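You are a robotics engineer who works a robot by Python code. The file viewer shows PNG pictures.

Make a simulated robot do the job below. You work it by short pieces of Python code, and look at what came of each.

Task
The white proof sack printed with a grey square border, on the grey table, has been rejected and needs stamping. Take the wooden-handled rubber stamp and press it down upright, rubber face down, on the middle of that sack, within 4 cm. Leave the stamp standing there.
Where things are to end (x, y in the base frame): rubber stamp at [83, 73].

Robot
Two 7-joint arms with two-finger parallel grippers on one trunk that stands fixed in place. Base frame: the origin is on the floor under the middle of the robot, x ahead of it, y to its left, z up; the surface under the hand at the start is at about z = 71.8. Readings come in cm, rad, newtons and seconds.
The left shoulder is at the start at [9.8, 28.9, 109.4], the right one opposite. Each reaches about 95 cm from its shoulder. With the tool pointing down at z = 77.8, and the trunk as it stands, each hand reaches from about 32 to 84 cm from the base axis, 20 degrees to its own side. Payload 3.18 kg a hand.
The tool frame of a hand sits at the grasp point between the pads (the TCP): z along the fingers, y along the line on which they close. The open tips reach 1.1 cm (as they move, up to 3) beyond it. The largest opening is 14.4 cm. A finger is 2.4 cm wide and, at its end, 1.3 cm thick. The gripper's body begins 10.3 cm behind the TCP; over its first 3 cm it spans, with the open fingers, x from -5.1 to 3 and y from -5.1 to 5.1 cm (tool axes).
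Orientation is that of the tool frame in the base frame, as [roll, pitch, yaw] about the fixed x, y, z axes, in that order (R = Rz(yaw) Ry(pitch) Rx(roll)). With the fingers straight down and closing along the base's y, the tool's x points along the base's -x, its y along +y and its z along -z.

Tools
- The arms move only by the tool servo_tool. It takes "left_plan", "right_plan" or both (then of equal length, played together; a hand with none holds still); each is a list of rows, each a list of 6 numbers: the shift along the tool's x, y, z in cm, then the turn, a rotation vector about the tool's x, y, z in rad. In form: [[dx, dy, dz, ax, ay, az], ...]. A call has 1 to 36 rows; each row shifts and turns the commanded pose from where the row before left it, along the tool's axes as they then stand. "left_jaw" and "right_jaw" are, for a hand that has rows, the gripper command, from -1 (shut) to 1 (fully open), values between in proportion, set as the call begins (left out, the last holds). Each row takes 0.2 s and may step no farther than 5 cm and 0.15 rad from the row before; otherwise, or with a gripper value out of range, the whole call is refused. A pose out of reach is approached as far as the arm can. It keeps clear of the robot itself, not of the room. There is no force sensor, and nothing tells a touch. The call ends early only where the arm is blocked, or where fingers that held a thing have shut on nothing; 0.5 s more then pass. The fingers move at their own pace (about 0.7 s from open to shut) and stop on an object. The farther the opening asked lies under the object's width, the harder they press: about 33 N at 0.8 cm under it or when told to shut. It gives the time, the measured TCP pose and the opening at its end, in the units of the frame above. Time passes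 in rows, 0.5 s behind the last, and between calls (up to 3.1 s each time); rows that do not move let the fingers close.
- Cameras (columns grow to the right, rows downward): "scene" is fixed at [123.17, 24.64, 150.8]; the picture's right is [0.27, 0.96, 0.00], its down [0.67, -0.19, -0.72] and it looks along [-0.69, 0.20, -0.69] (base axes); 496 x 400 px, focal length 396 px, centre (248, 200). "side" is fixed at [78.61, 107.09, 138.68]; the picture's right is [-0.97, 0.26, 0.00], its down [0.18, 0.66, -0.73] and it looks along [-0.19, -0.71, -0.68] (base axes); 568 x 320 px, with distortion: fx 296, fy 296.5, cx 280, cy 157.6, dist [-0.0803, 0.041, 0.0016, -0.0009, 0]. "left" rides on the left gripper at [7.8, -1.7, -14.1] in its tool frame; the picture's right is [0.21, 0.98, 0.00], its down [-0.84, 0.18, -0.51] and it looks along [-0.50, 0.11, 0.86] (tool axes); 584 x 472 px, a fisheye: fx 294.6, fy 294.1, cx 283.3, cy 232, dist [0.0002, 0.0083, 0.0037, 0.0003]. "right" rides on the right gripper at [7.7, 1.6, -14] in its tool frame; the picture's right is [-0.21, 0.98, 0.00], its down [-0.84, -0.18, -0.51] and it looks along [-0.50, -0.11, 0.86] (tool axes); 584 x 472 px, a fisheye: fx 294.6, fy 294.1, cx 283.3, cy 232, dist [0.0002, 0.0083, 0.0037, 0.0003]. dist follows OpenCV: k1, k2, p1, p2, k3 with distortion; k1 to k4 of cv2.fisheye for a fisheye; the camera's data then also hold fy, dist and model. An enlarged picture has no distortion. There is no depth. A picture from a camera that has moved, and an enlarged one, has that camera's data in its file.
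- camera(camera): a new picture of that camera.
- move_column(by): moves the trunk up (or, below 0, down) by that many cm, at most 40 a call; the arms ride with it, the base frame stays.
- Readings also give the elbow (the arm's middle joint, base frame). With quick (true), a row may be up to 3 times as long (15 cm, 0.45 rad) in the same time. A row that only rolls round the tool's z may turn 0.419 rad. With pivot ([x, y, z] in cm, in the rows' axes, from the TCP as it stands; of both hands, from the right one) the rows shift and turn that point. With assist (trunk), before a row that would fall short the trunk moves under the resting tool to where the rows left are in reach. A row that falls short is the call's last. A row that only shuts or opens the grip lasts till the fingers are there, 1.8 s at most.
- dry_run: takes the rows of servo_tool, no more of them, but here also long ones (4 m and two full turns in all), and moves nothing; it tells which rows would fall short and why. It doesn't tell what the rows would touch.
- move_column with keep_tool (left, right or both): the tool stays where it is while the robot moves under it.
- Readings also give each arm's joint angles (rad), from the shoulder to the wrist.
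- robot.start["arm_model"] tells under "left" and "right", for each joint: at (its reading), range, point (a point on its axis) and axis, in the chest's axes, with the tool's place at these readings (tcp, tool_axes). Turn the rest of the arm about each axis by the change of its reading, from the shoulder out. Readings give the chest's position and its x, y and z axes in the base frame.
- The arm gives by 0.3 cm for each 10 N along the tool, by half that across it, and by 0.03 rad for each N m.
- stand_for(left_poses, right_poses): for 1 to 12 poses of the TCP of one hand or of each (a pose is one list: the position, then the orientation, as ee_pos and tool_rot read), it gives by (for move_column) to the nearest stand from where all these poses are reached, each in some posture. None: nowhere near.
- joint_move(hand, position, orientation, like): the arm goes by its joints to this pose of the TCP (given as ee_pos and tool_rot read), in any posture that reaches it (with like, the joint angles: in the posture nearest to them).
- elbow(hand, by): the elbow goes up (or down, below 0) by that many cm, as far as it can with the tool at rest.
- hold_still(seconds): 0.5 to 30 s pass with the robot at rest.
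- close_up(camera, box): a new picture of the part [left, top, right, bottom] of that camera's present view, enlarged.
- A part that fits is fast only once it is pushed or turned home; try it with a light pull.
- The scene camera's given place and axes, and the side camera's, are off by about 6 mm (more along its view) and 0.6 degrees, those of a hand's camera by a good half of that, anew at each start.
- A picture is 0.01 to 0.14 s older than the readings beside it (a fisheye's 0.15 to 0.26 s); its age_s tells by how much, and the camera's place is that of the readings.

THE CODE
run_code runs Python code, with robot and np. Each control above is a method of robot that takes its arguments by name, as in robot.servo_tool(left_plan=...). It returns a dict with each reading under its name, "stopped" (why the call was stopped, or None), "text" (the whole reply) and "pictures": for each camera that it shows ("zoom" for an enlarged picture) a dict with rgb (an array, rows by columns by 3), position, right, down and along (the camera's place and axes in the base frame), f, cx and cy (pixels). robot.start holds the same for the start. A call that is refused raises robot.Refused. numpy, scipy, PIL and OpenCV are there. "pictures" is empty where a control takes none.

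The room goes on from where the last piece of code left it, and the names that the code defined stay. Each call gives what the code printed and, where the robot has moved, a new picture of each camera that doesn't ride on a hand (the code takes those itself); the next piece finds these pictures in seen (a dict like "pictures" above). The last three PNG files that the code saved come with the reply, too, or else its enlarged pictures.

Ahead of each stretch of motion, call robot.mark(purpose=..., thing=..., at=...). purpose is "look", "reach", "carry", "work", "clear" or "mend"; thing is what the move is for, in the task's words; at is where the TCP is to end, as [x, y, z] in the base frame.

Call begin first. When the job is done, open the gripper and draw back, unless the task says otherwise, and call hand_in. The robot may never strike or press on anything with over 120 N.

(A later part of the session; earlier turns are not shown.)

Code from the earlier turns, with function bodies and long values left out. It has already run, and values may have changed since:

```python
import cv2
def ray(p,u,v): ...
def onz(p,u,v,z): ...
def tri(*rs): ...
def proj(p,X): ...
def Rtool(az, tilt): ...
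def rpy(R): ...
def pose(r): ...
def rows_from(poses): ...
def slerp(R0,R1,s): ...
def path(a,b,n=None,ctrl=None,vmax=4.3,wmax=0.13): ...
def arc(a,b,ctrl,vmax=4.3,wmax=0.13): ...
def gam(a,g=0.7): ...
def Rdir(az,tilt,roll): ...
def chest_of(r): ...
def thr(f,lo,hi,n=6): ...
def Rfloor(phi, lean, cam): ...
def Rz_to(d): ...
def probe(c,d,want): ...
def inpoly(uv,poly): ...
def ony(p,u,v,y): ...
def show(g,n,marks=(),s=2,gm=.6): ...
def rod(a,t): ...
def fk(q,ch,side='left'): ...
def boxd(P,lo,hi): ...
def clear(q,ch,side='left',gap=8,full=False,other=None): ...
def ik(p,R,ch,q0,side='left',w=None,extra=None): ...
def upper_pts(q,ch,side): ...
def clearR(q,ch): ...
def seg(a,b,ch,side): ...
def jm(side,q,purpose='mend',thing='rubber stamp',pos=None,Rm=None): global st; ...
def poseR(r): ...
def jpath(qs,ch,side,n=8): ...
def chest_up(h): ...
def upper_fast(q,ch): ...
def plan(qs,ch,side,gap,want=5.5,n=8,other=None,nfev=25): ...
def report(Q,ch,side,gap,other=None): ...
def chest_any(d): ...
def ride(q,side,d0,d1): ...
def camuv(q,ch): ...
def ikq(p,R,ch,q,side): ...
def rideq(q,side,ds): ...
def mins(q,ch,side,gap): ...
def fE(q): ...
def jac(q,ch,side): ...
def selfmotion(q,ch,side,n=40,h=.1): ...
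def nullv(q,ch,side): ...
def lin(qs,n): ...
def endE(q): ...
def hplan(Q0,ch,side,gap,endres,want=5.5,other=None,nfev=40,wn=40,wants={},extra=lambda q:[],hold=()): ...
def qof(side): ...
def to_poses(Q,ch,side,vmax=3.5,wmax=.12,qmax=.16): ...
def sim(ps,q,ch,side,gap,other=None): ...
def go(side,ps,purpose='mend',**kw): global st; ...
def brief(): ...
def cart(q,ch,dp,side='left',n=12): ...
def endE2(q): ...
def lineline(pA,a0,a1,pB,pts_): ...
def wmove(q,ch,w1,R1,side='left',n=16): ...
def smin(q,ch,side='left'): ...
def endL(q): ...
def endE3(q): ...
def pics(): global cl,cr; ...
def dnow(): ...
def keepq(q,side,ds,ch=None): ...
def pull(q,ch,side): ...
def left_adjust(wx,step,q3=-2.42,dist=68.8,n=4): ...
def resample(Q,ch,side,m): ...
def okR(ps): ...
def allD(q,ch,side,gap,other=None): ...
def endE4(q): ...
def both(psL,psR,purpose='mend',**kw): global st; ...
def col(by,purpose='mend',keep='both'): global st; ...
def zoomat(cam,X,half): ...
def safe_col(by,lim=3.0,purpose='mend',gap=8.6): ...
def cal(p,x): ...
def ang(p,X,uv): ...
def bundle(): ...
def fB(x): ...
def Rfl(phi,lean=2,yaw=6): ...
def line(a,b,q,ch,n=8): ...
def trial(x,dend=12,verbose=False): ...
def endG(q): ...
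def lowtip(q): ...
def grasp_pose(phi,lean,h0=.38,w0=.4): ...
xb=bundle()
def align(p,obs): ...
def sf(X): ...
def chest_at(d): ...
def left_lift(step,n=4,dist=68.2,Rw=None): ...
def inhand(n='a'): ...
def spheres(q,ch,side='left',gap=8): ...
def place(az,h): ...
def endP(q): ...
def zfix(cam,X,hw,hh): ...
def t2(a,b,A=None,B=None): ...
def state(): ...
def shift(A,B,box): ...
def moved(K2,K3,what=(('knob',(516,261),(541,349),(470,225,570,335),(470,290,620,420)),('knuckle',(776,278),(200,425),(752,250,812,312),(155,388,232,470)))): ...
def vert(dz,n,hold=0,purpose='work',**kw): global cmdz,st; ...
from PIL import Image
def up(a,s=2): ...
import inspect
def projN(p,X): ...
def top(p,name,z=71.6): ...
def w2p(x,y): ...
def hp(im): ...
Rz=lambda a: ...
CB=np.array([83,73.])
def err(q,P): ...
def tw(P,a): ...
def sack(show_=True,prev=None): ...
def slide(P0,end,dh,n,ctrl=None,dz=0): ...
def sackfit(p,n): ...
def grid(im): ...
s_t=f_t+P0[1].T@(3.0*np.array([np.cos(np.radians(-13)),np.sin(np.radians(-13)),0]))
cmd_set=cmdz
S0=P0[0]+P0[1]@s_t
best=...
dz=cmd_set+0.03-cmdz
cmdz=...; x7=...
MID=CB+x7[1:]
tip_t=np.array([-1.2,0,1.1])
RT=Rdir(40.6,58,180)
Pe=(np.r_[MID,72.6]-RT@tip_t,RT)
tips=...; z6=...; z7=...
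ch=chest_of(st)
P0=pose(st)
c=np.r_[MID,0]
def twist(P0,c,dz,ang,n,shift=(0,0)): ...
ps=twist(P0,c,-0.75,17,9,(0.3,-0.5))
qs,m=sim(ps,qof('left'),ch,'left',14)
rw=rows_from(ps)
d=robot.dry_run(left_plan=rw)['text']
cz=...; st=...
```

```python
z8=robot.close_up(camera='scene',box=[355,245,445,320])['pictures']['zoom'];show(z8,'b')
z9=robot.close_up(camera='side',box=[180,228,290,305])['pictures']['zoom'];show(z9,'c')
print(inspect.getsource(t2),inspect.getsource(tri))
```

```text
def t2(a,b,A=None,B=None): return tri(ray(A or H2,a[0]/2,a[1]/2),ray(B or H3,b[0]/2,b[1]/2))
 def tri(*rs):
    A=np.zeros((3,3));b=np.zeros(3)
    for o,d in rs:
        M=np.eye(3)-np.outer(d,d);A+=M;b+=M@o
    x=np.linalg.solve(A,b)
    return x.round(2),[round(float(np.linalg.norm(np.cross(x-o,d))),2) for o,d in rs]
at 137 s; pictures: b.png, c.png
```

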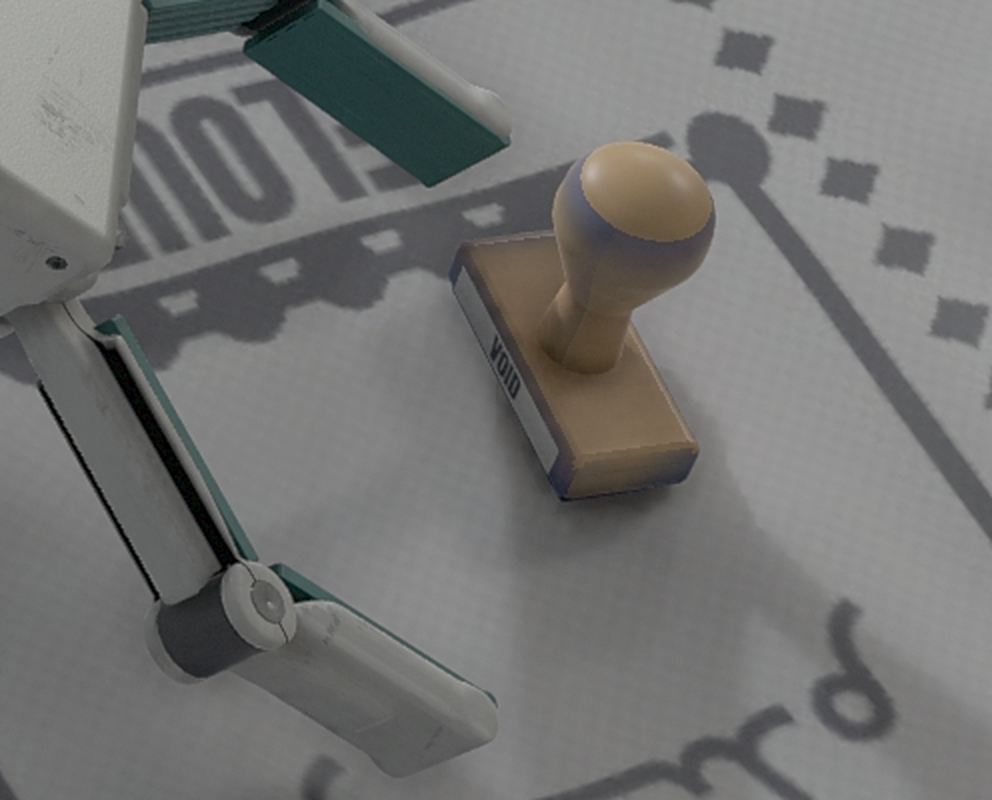

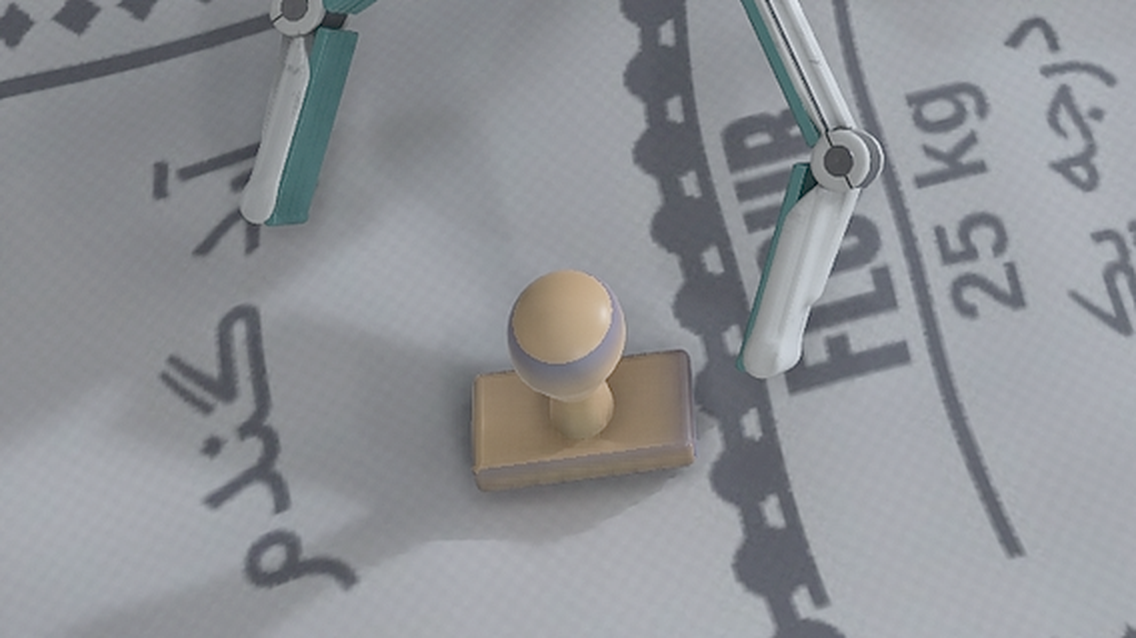

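```python
cr_={'RB':((474,377),(572,460)),'RF':((473,471),(699,445)),'LB':((689,350),(462,243))}
Tn={k:t2(a,b,z9,z8) for k,(a,b) in cr_.items()};print(Tn)
old={'RB':((450,390),(601,485)),'RF':((429,484),(735,494)),'LB':((663,403),(539,266))}
To={k:t2(a,b,z7,z6) for k,(a,b) in old.items()};print(To)
cen=lambda T:(T['RF'][0]+T['LB'][0])/2;hd=lambda T:np.degrees(np.arctan2(*(T['RB'][0]-T['LB'][0])[1::-1]))
print(cen(Tn),cen(To),hd(Tn),hd(To),np.linalg.norm(Tn['RB'][0]-Tn['RF'][0]),np.linalg.norm(Tn['RB'][0]-Tn['LB'][0]))
print('knob',t2((566,333),(634,217),z9,z8),t2((528,370),(695,250),z7,z6))
print('right pad upper corner',t2((268,224),(497,700),z9,z8),'model',pose(st)[0]+pose(st)[1]@[1.2,7.2,1.1])
print('left pad upper corner',t2((738,371),(509,144),z9,z8),'model',pose(st)[0]+pose(st)[1]@[1.2,-7.2,1.1])
SC=np.array([81.48,76.96])+(cen(Tn)-cen(To))[:2];HD=70.5-90+hd(Tn)-hd(To);print(SC,HD)
ch=chest_of(st);P0=pose(st);ctip=np.array([-1.2,0,3.0])
for back in (0.8,1.2,1.6,2.0):
  for tl in (62.6,60):
    RG=Rdir(HD,tl,180);u=Rz(HD)[:2,0];PG=(np.r_[SC-back*u,72.6]-RG@ctip,RG);q=line(P0,PG,qof('left'),ch,14)[-1];print(back,tl,PG[0].round(1),q.round(2),err(q,PG))
```

```text
{'RB': (array([83.34, 73.92, 73.25]), [0.14, 0.14]), 'RF': (array([83.75, 76.67, 73.36]), [0.21, 0.21]), 'LB': (array([77.41, 74.75, 73.15]), [0.26, 0.26])}
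{'RB': (array([84.06, 74.15, 73.27]), [0.16, 0.16]), 'RF': (array([84.99, 76.71, 73.33]), [0.24, 0.24]), 'LB': (array([78.42, 76.08, 73.13]), [0.28, 0.28])}
[80.58 75.71 73.25] [81.7  76.39 73.23] -7.967715128551357 -18.89087378459413 2.7825707538174114 5.988639244436091
knob (array([80.56, 75.68, 77.75]), [0.21, 0.21]) (array([81.68, 76.43, 77.76]), [0.21, 0.21])
right pad upper corner (array([88.56, 68.45, 74.56]), [0.21, 0.21]) model [88.12 69.04 74.58]
left pad upper corner (array([76.17, 76.36, 74.56]), [0.18, 0.18]) model [75.97 76.76 74.68]
[80.36 76.28] -8.576841343957227
0.8 62.6 [77.5 76.7 75. ] [ 1.53  0.84 -2.6   0.13  0.67  1.06 -1.95] 0.24
0.8 60 [77.6 76.7 75.1] [ 1.57  0.83 -2.83  0.14  0.8   1.06 -1.9 ] 0.13
1.2 62.6 [77.1 76.8 75. ] [ 1.62  0.9  -2.58  0.28  0.65  1.   -2.01] 0.0
1.2 60 [77.2 76.8 75.1] [ 1.65  0.86 -2.84  0.26  0.8   1.03 -1.97] 0.0
1.6 62.6 [76.7 76.8 75. ] [ 1.66  0.93 -2.56  0.36  0.63  0.97 -2.04] 0.0
1.6 60 [76.8 76.8 75.1] [ 1.71  0.88 -2.85  0.35  0.81  1.   -2.01] 0.0
2.0 62.6 [76.3 76.9 75. ] [ 1.69  0.95 -2.55  0.42  0.61  0.94 -2.05] 0.0
2.0 60 [76.4 76.9 75.1] [ 1.75  0.9  -2.85  0.41  0.81  0.98 -2.04] 0.0
at 137 s; pictures: none, as the robot has not moved
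```

```python
HG=-2.0;RG=Rdir(HG,62.6,180)
far=SC+2.3*Rz(HD)[:2,0];CG=far-3.8*Rz(HG)[:2,0]
PG=(np.r_[CG,72.5]-RG@ctip,RG);print(PG[0])
ps=path(P0,PG,n=12,ctrl=[(P0[0]+PG[0])/2+[-0.6,0,1.5]])
qs,m=sim(ps,qof('left'),ch,'left',14);print(qs[::3].round(2),m)
if qs[-1][3]>0.45 and go('left',ps):
    cz+=PG[0][2]-P0[0][2];tips()
    g=robot.close_up(camera='left',box=[130,70,440,350])['pictures']['zoom'];p,R=pose(st)
    show(cal(g,xb),'a',[p+R@(ctip+[0,s,0]) for s in (-1.55,0,1.55)]+[np.r_[SC,73.5],np.r_[SC,77.9]])
    z6=robot.close_up(camera='scene',box=[355,235,445,310])['pictures']['zoom'];show(z6,'b')
    x10=sack(False)
```

```text
[76.72 76.14 74.95]
[[ 1.48  0.78 -1.35  0.85  0.66 -1.19 -1.3 ]
 [ 1.44  0.96 -1.38  1.06  0.62 -1.01 -1.4 ]
 [ 1.43  1.14 -1.45  1.15  0.56 -0.55 -1.69]
 [ 1.79  1.17 -2.12  0.99  0.81  0.12 -2.14]
 [ 1.81  1.07 -2.38  0.74  0.6   0.58 -2.05]] {'table': -3.2, 'apron': -1.2}
t 140.2 stopped None chest [9.54, 0.07, 107.36] [0.9513, 0.0, -0.3083] [-15.2, 21.7]
   left [76.73, 76.18, 75.1] [3.12, -1.097, -0.017] gap 14.4 q [1.778, 1.08, -2.311, 0.721, 0.52, 0.583, -2.004] elbow [30.27, 59.94, 102.66]
   right [44.27, -12.49, 52.03] [-2.0, 0.549, -0.885] gap 2.16 q [-0.131, 0.003, 0.059, 1.758, -2.103, 1.094, 0.241] elbow [-1.41, -29.09, 72.49]
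meas [76.73 76.18 75.1 ] [[77.43, 83.69, 73.46], [76.89, 68.6, 73.6]]
joints [76.82 76.25 75.1 ] [[77.51, 83.76, 73.46], [76.99, 68.67, 73.61]]
cmd TCP z 75.02654672255947
sack (array([-1.1 , -1.66, -1.18]), 0.78) (array([-1.13, -1.65, -1.14]), 0.77) turn -1.1 middle [81.34 71.84]
at 140 s; pictures: scene, side, a.png, b.png
```

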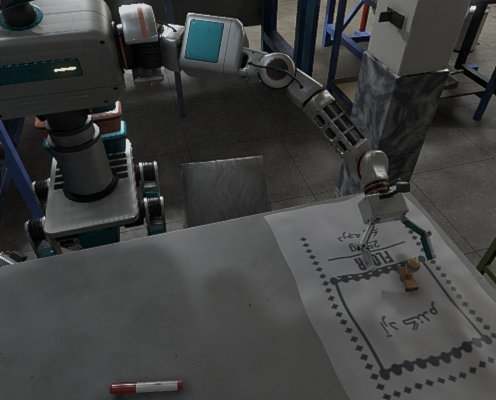

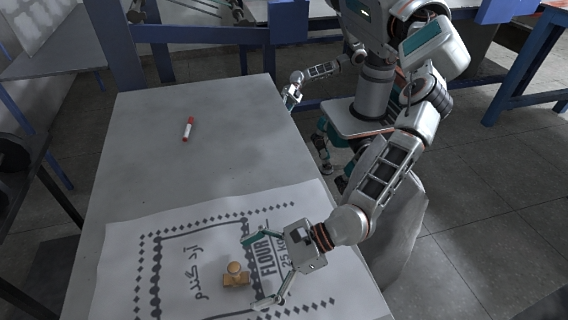

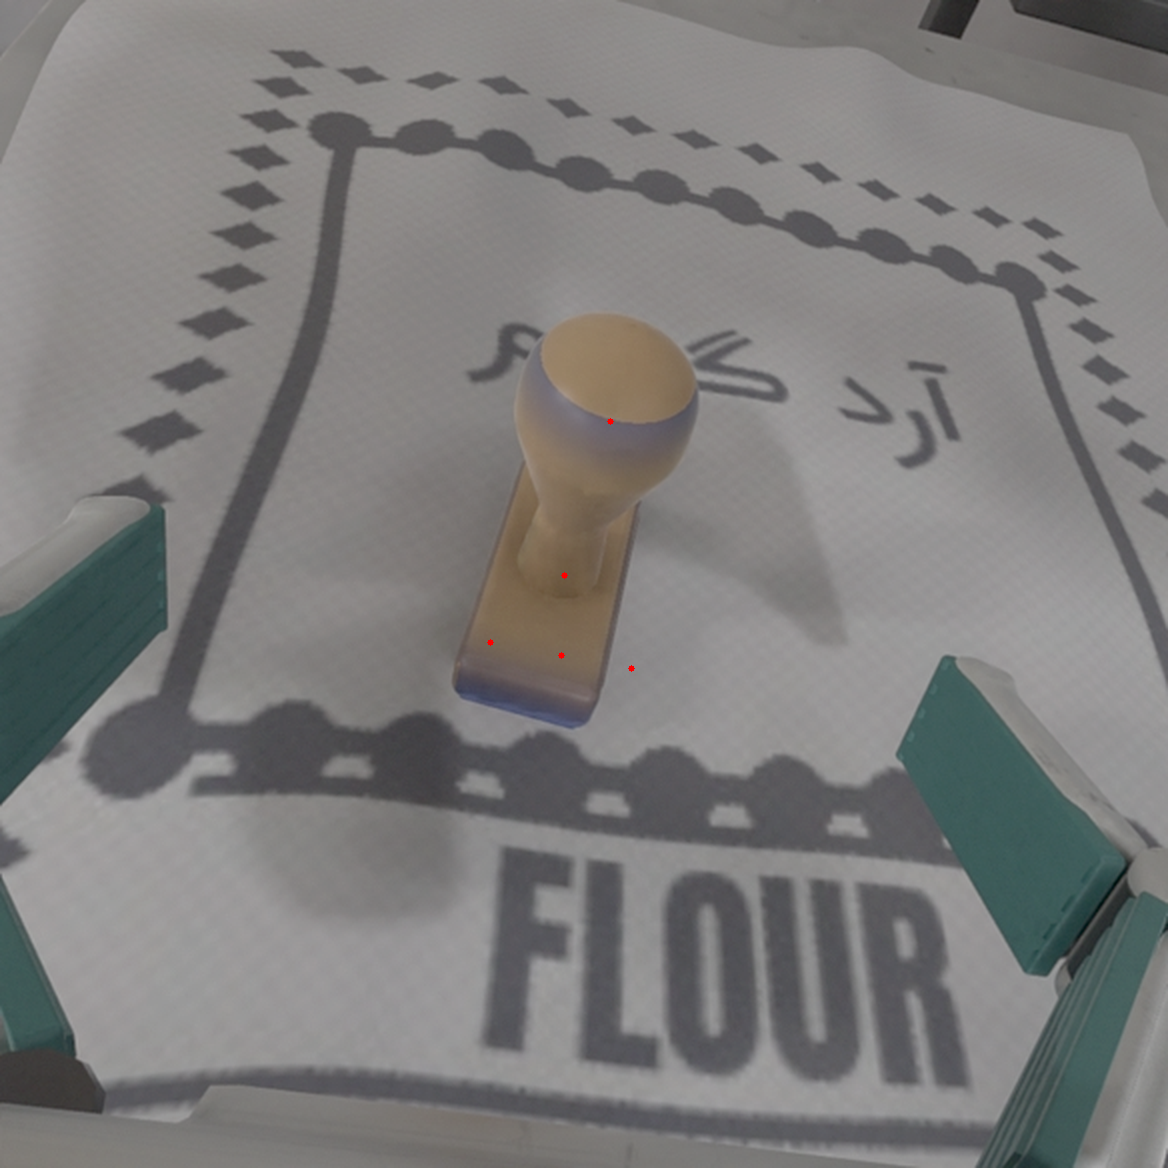

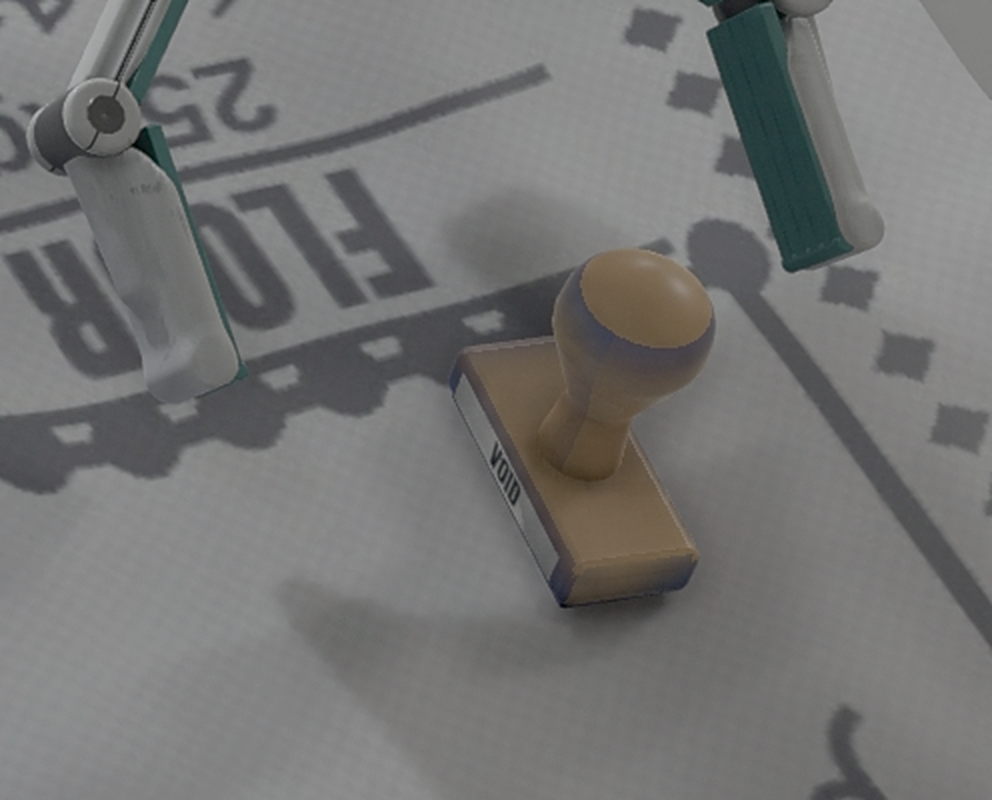

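```python
ch=chest_of(st);P0=pose(st);C1=P0[0]+P0[1]@ctip
RG=Rdir(-5.5,62.6,180);PG=(C1+[0.6,0.15,-0.05]-RG@ctip,RG)
ps=path(P0,PG,n=3);qs,m=sim(ps,qof('left'),ch,'left',5);print(qs[-1].round(2))
if go('left',ps,left_jaw=4.2/7.19-1):
    Zset=pose(st)[0][2];Zset_j=fk(qof('left'),chest_of(st))[0][2];R=pose(st)[1];Rset=R.copy();Pset=pose(st)
    gpre=robot.close_up(camera='left',box=[170,90,400,310])['pictures']['zoom']
    robot.mark(purpose='mend',thing='rubber stamp',at=(pose(st)[0]+[0,0,1.4]).round(1).tolist())
    st=robot.servo_tool(left_plan=[[0]*6]*3+[(R.T@[0,0,d]).tolist()+[0,0,0] for d in (.3,.55,.55)],left_jaw=1.9/7.19-1);brief();up_=1.4
    gpost=robot.close_up(camera='left',box=[170,90,400,310])['pictures']['zoom']
    Image.fromarray(np.hstack([gam(gpre['rgb'],.6),gam(gpost['rgb'],.6)])).save('a.png')
    z10=robot.close_up(camera='scene',box=[355,235,445,310])['pictures']['zoom'];show(z10,'b')
    z11=robot.close_up(camera='side',box=[180,228,290,305])['pictures']['zoom'];show(z11,'c')
    x11=sack(False)
```

```text
[ 1.71  1.   -2.34  0.54  0.47  0.76 -1.99]
t 141.5 stopped None chest [9.55, 0.07, 107.36] [0.9513, 0.0, -0.3084] [-15.2, 21.7]
   left [77.55, 76.35, 74.99] [-3.12, -1.09, -0.113] gap 4.18 q [1.679, 1.019, -2.218, 0.541, 0.347, 0.728, -1.948] elbow [31.88, 58.68, 100.81]
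   right [44.27, -12.49, 52.01] [-2.0, 0.549, -0.885] gap 2.16 q [-0.131, 0.003, 0.059, 1.758, -2.101, 1.094, 0.241] elbow [-1.41, -29.09, 72.49]
t 143.4 stopped None chest [9.54, 0.07, 107.36] [0.9513, 0.0, -0.3082] [-15.2, 21.7]
   left [77.47, 76.4, 76.44] [-3.12, -1.09, -0.113] gap 3.0 q [1.731, 1.045, -2.236, 0.588, 0.316, 0.705, -1.92] elbow [31.35, 59.65, 101.59]
   right [44.27, -12.49, 52.02] [-2.0, 0.549, -0.885] gap 2.16 q [-0.131, 0.003, 0.059, 1.758, -2.101, 1.094, 0.239] elbow [-1.41, -29.09, 72.49]
sack (array([-0.9 , -1.76, -1.  ]), 0.73) (array([-0.93, -1.72, -1.07]), 0.69) turn -0.9 middle [81.26 71.96]
at 143 s; pictures: scene, side, a.png, b.png, c.png
```

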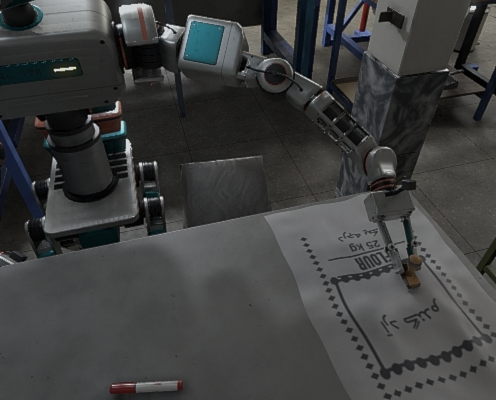

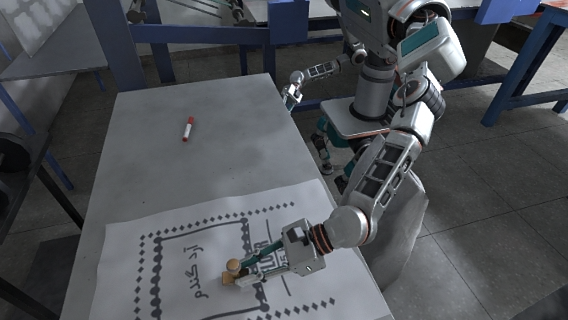

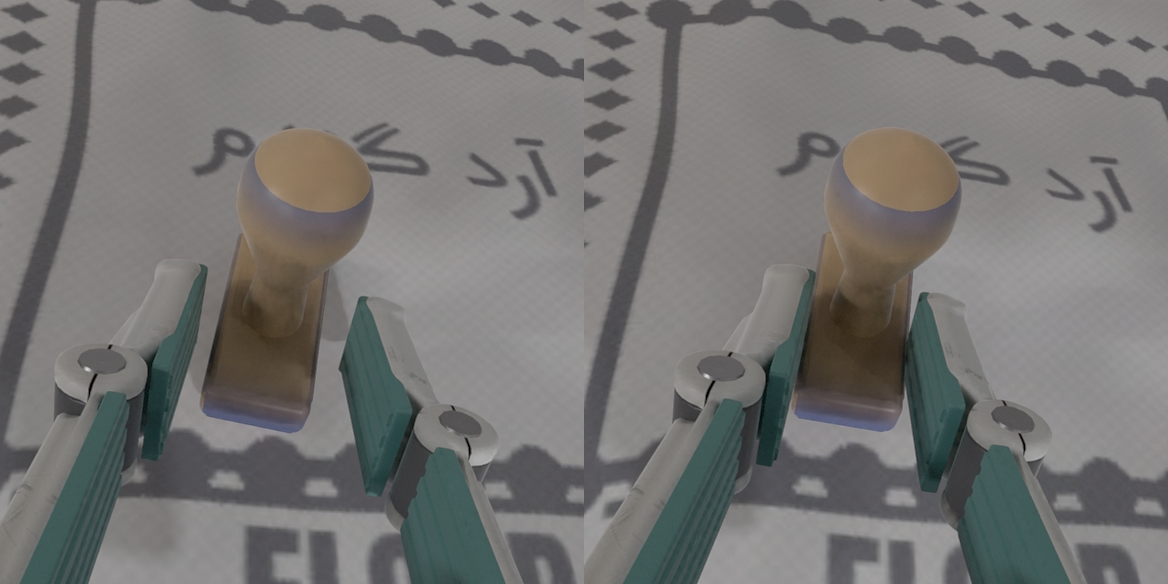

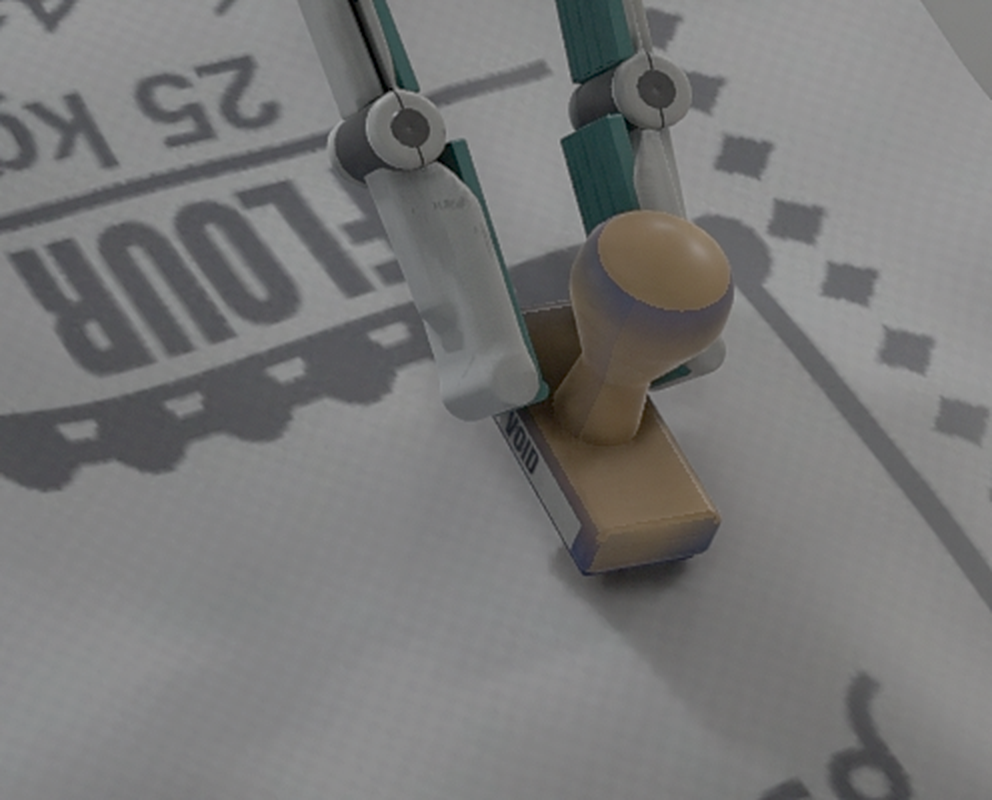

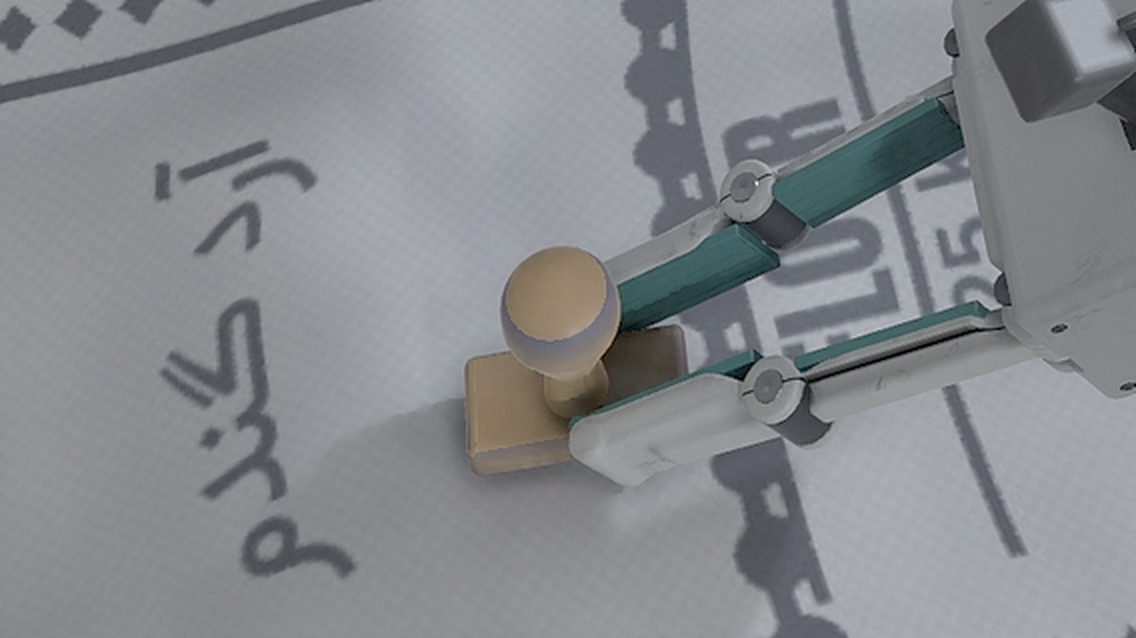

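```python
ch=chest_of(st);P0=pose(st);R=P0[1]
kn=t2((560,311),(652,288),z11,z10);print(kn)
Fc=np.r_[kn[0][:2]+(np.array([81.48,76.96])-[81.68,76.43]),71.94+P0[0][2]-Zset]
f_t=R.T@(Fc-P0[0]);print('face',Fc,f_t);f_t[1]=0;a_t=R.T@[0,0,1]
s_t=f_t+R.T@(Rz(-6.5)@[2.96,0.51,0]);print('snag',P0[0]+R@s_t)
ps=slide(P0,[84.8,76.8],60,14)
ps=ps[:-2]+[(ps[-2][0]+[0,0,-.2],ps[-2][1]),(ps[-1][0]+[0,0,-.6],ps[-1][1]),(ps[-1][0]+[0,0,-.9],ps[-1][1])]
qs,m=sim(ps,qof('left'),ch,'left',3);print(qs[::3].round(2),m)
if go('left',ps,purpose='carry'):
    up_-=0.9;cmdz=71.94+up_;state()
    g=robot.close_up(camera='left',box=[170,90,400,310])['pictures']['zoom']
    Image.fromarray(np.hstack([gam(gpost['rgb'],.6),gam(g['rgb'],.6)])).save('a.png')
    x12=sack()
```

```text
(array([80.58, 75.69, 79.01]), [0.21, 0.21])
face [80.38 76.22 73.39] [-1.36 -0.06  3.99]
snag [83.37 76.33 73.39]
[[ 1.73  1.04 -2.24  0.59  0.32  0.7  -1.92]
 [ 1.81  1.15 -2.16  0.9   0.44  0.29 -1.89]
 [ 1.54  1.19 -1.64  1.13  0.49 -0.29 -1.76]
 [ 1.49  1.08 -1.51  1.16  0.5  -0.78 -1.44]
 [ 1.5   0.91 -1.46  1.03  0.59 -1.09 -1.28]
 [ 1.5   0.82 -1.45  0.91  0.6  -1.16 -1.23]] {'table': -1.6, 'apron': 0.4}
t 146.8 stopped None chest [9.58, 0.07, 107.32] [0.9508, 0.0, -0.3097] [-15.2, 21.7]
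   left [81.85, 71.93, 75.52] [-3.122, -1.09, 0.933] gap 3.0 q [1.545, 0.822, -1.536, 0.908, 0.634, -1.136, -1.208] elbow [36.94, 53.25, 97.75]
   right [44.27, -12.49, 52.02] [-1.999, 0.55, -0.886] gap 2.16 q [-0.131, 0.003, 0.059, 1.759, -2.103, 1.094, 0.241] elbow [-1.41, -29.09, 72.49]
cmd z 72.44 face [83.52 74.32 72.47] by joints [83.66 74.26 72.65] axis [-0.04  0.03]
sack (array([ 0.91, -0.33, -0.59]), 0.71) (array([ 0.84, -0.32, -0.56]), 0.85) turn 0.9 middle [82.68 72.42]
at 147 s; pictures: scene, side, a.png, t.png
```

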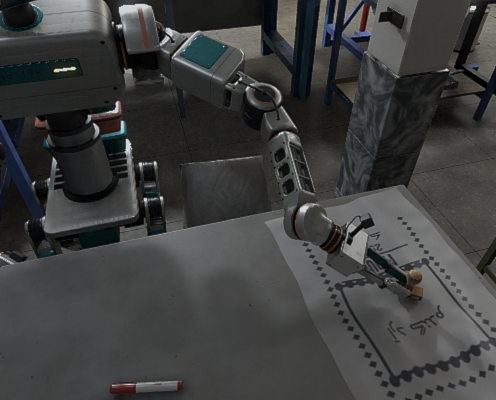

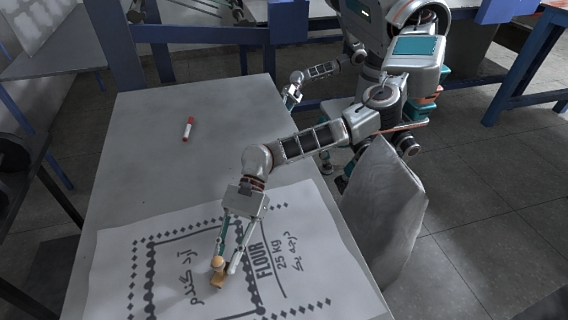

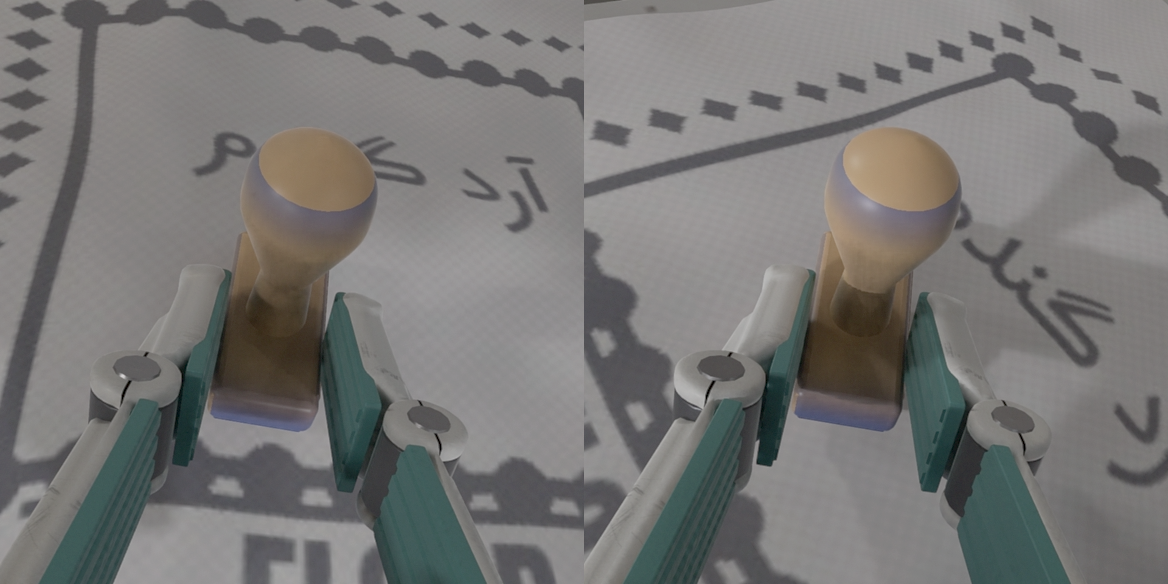

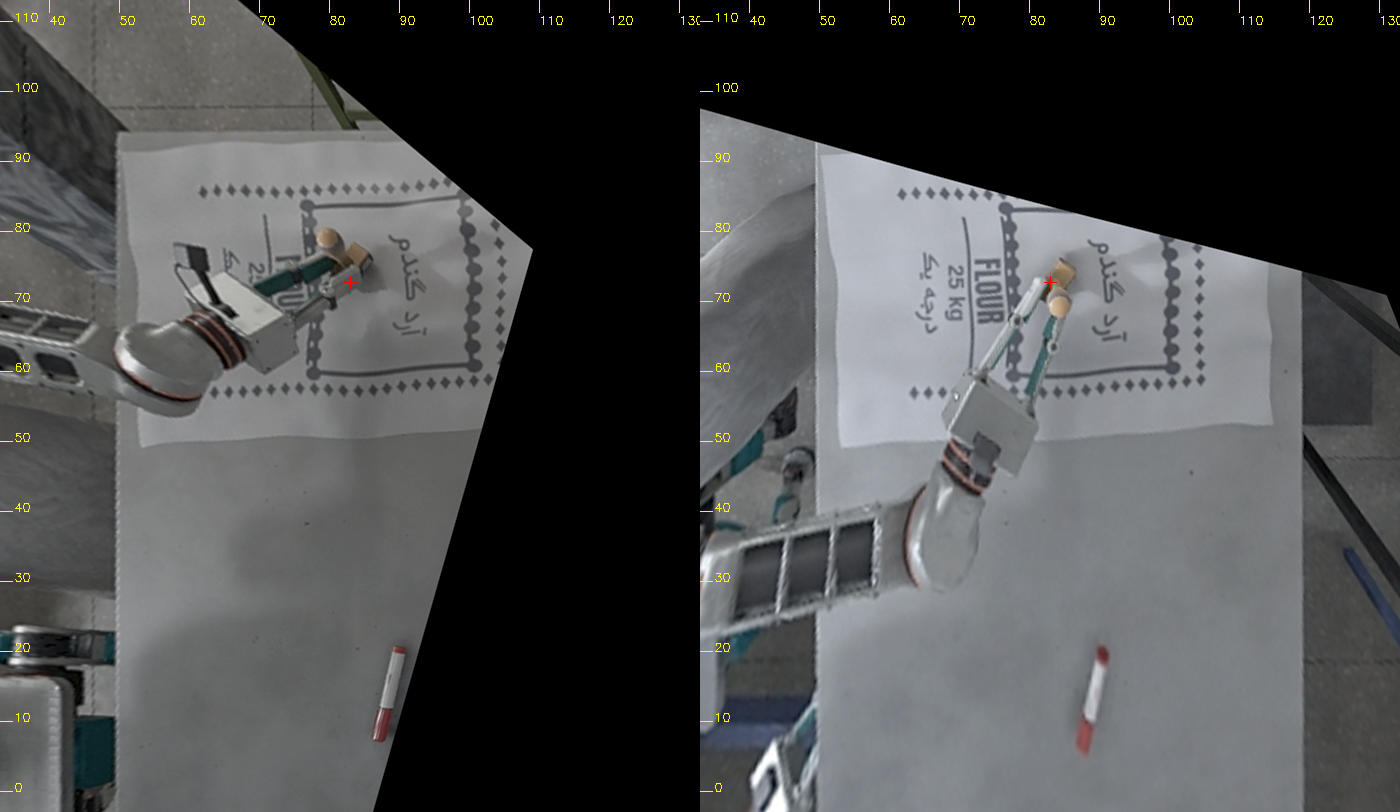

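```python
p,R=pose(st)
robot.mark(purpose='work',thing='rubber stamp',at=(p+[0,0,-0.55]).round(1).tolist())
st=robot.servo_tool(left_plan=[(R.T@[0,0,d]).tolist()+[0,0,0] for d in (-.35,-.3,-.2,0,0,.3)]);cmdz-=0.55;brief();state()
g=robot.close_up(camera='left',box=[170,90,400,310])['pictures']['zoom']
Image.fromarray(np.hstack([gam(gpost['rgb'],.6),gam(g['rgb'],.6)])).save('a.png')
z10=robot.close_up(camera='scene',box=[365,250,450,320])['pictures']['zoom'];show(z10,'b')
x13=sack()
```

```text
t 148.5 stopped None chest [9.54, 0.04, 107.32] [0.951, 0.0001, -0.3093] [-15.2, 21.7]
   left [81.76, 71.81, 75.09] [-3.126, -1.093, 0.939] gap 3.0 q [1.534, 0.817, -1.536, 0.899, 0.621, -1.127, -1.197] elbow [36.92, 53.08, 97.57]
   right [44.22, -12.5, 51.99] [-2.001, 0.552, -0.885] gap 2.16 q [-0.131, 0.003, 0.059, 1.759, -2.103, 1.094, 0.241] elbow [-1.41, -29.09, 72.49]
cmd z 71.89 face [83.44 74.21 72.05] by joints [83.55 74.26 72.07] axis [-0.23 -0.04]
sack (array([ 0.87, -0.32, -0.57]), 0.71) (array([ 0.84, -0.32, -0.55]), 0.85) turn 0.9 middle [82.68 72.44]
at 148 s; pictures: scene, side, a.png, b.png, t.png
```

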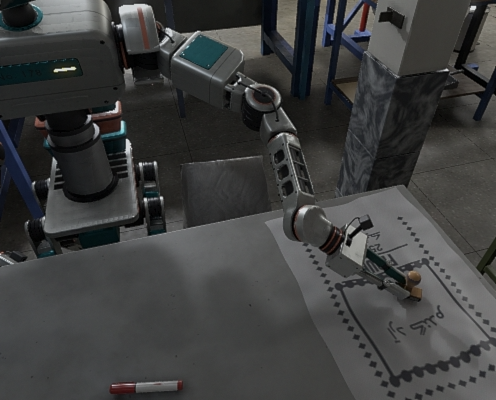

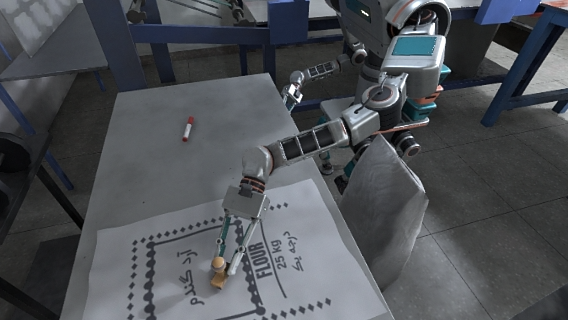

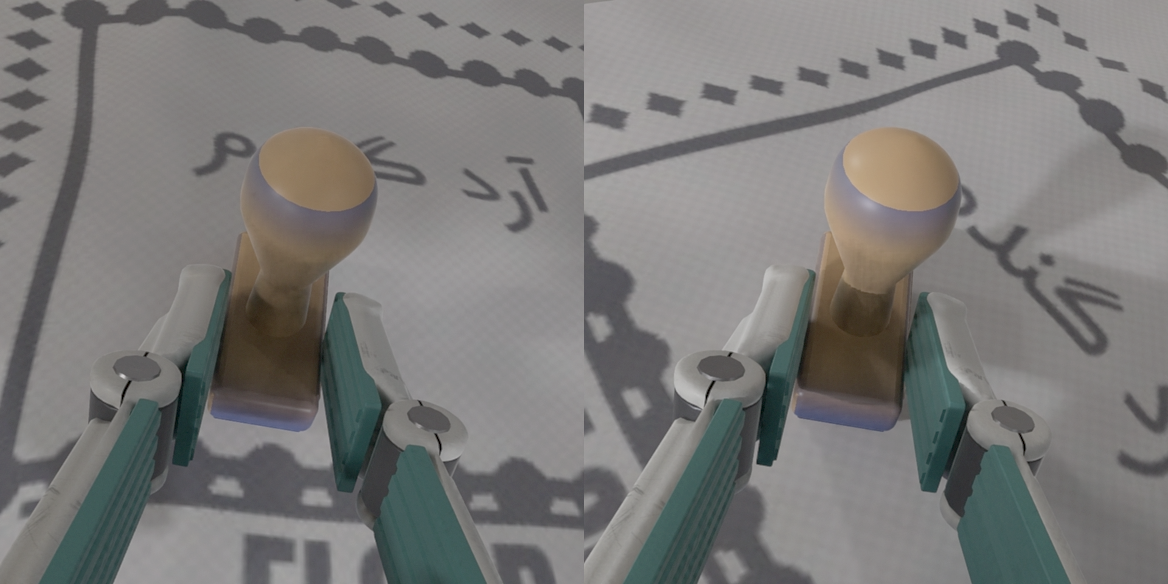

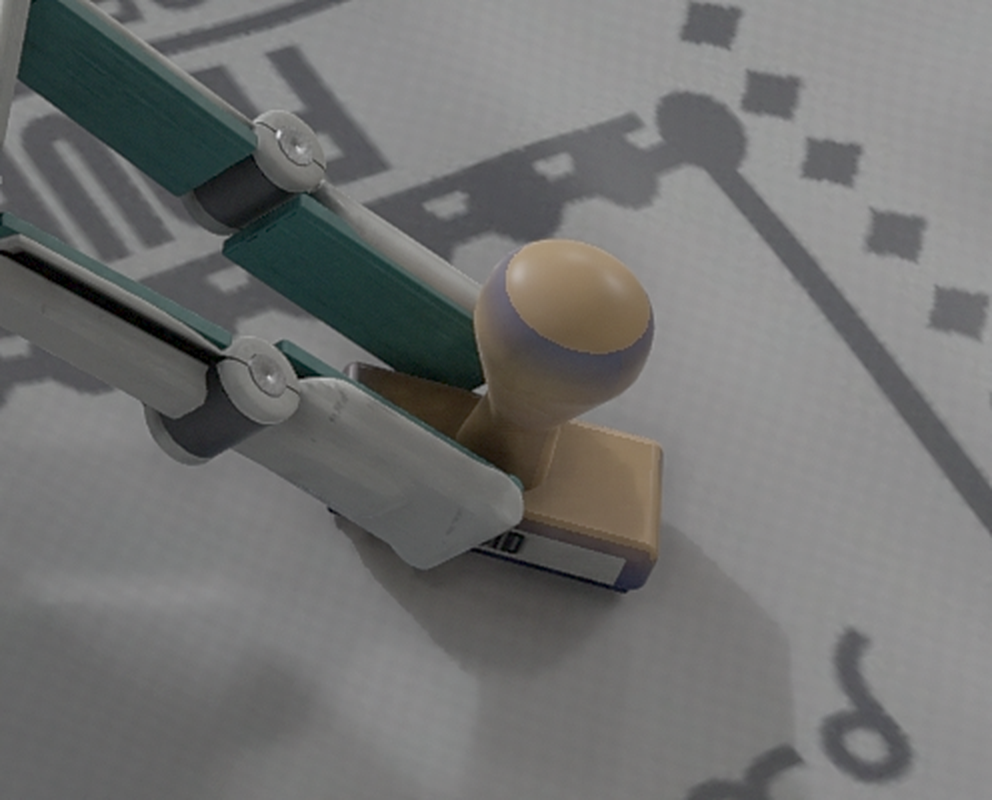

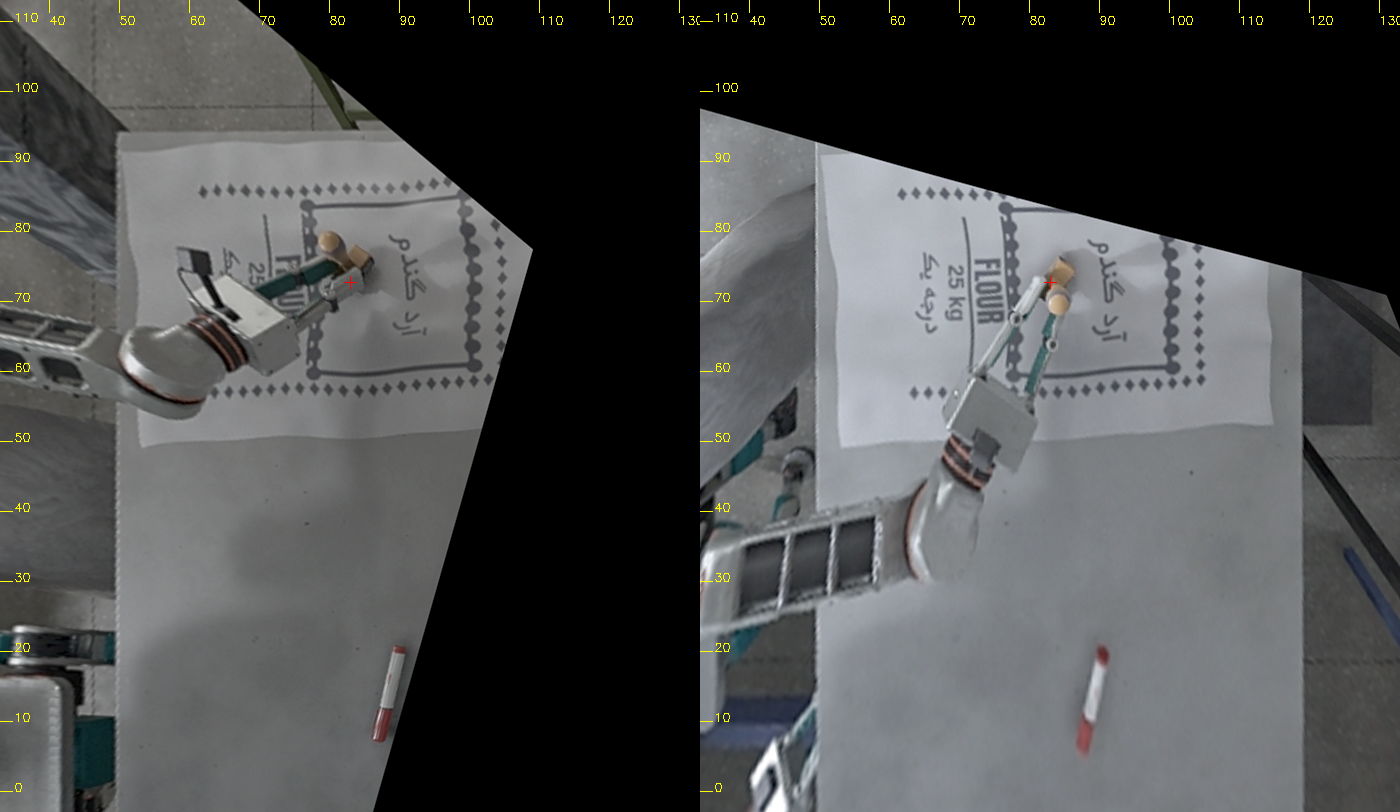

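```python
ch=chest_of(st);P0=pose(st);z=P0[1][:,2]
Pe=(P0[0]-15*z+[0,0,9],Rz(-12)@P0[1])
ps=[P0]*2+path(P0,Pe,n=9,ctrl=[P0[0]-9*z+[0,0,0.5]])
qs,m=sim(ps,qof('left'),ch,'left',9);print(qs[::3].round(2),m,mins(qs[-1],ch,'left',9))
if go('left',ps,purpose='clear',left_jaw=0.3):
    xa=sack(False);za=robot.close_up(camera='scene',box=[365,250,450,320])['pictures']['zoom']
    st=robot.hold_still(seconds=2.0)
    z12=robot.close_up(camera='scene',box=[365,250,450,320])['pictures']['zoom'];show(z12,'b')
    z13=robot.close_up(camera='side',box=[180,235,270,305])['pictures']['zoom'];show(z13,'c')
    gr=lambda g:cv2.cvtColor(g['rgb'],cv2.COLOR_RGB2GRAY).astype(np.float32)[100:320,140:360]
    print('stamp drift px in 2 s',cv2.phaseCorrelate(gr(za),gr(z12)))
    xe=sack()
```

```text
[[ 1.53  0.82 -1.54  0.9   0.62 -1.13 -1.2 ]
 [ 1.53  0.86 -1.53  0.99  0.63 -1.18 -1.17]
 [ 1.56  1.02 -1.5   1.37  0.69 -1.37 -1.13]
 [ 1.64  1.15 -1.46  1.67  0.81 -1.54 -1.16]] {'table': -2.1, 'apron': -0.1} {}
t 151.7 stopped None chest [9.52, 0.07, 107.39] [0.9517, 0.0, -0.3072] [-15.2, 21.7]
   left [74.35, 61.0, 91.0] [-3.121, -1.089, 0.722] gap 9.35 q [1.679, 1.176, -1.424, 1.749, 0.876, -1.59, -1.206] elbow [27.91, 61.13, 103.91]
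   right [44.26, -12.48, 52.01] [-1.999, 0.549, -0.885] gap 2.16 q [-0.133, 0.003, 0.059, 1.756, -2.101, 1.094, 0.239] elbow [-1.76, -29.31, 72.58]
sack (array([ 0.86, -0.32, -0.57]), 0.92) (array([ 0.83, -0.32, -0.55]), 0.96) turn 0.8 middle [82.68 72.44]
stamp drift px in 2 s ((0.5161374852040268, 0.5032320614017323), 0.992630207730517)
sack (array([ 0.85, -0.32, -0.57]), 0.92) (array([ 0.82, -0.32, -0.55]), 0.96) turn 0.8 middle [82.68 72.44]
at 154 s; pictures: scene, side, b.png, c.png, t.png
```

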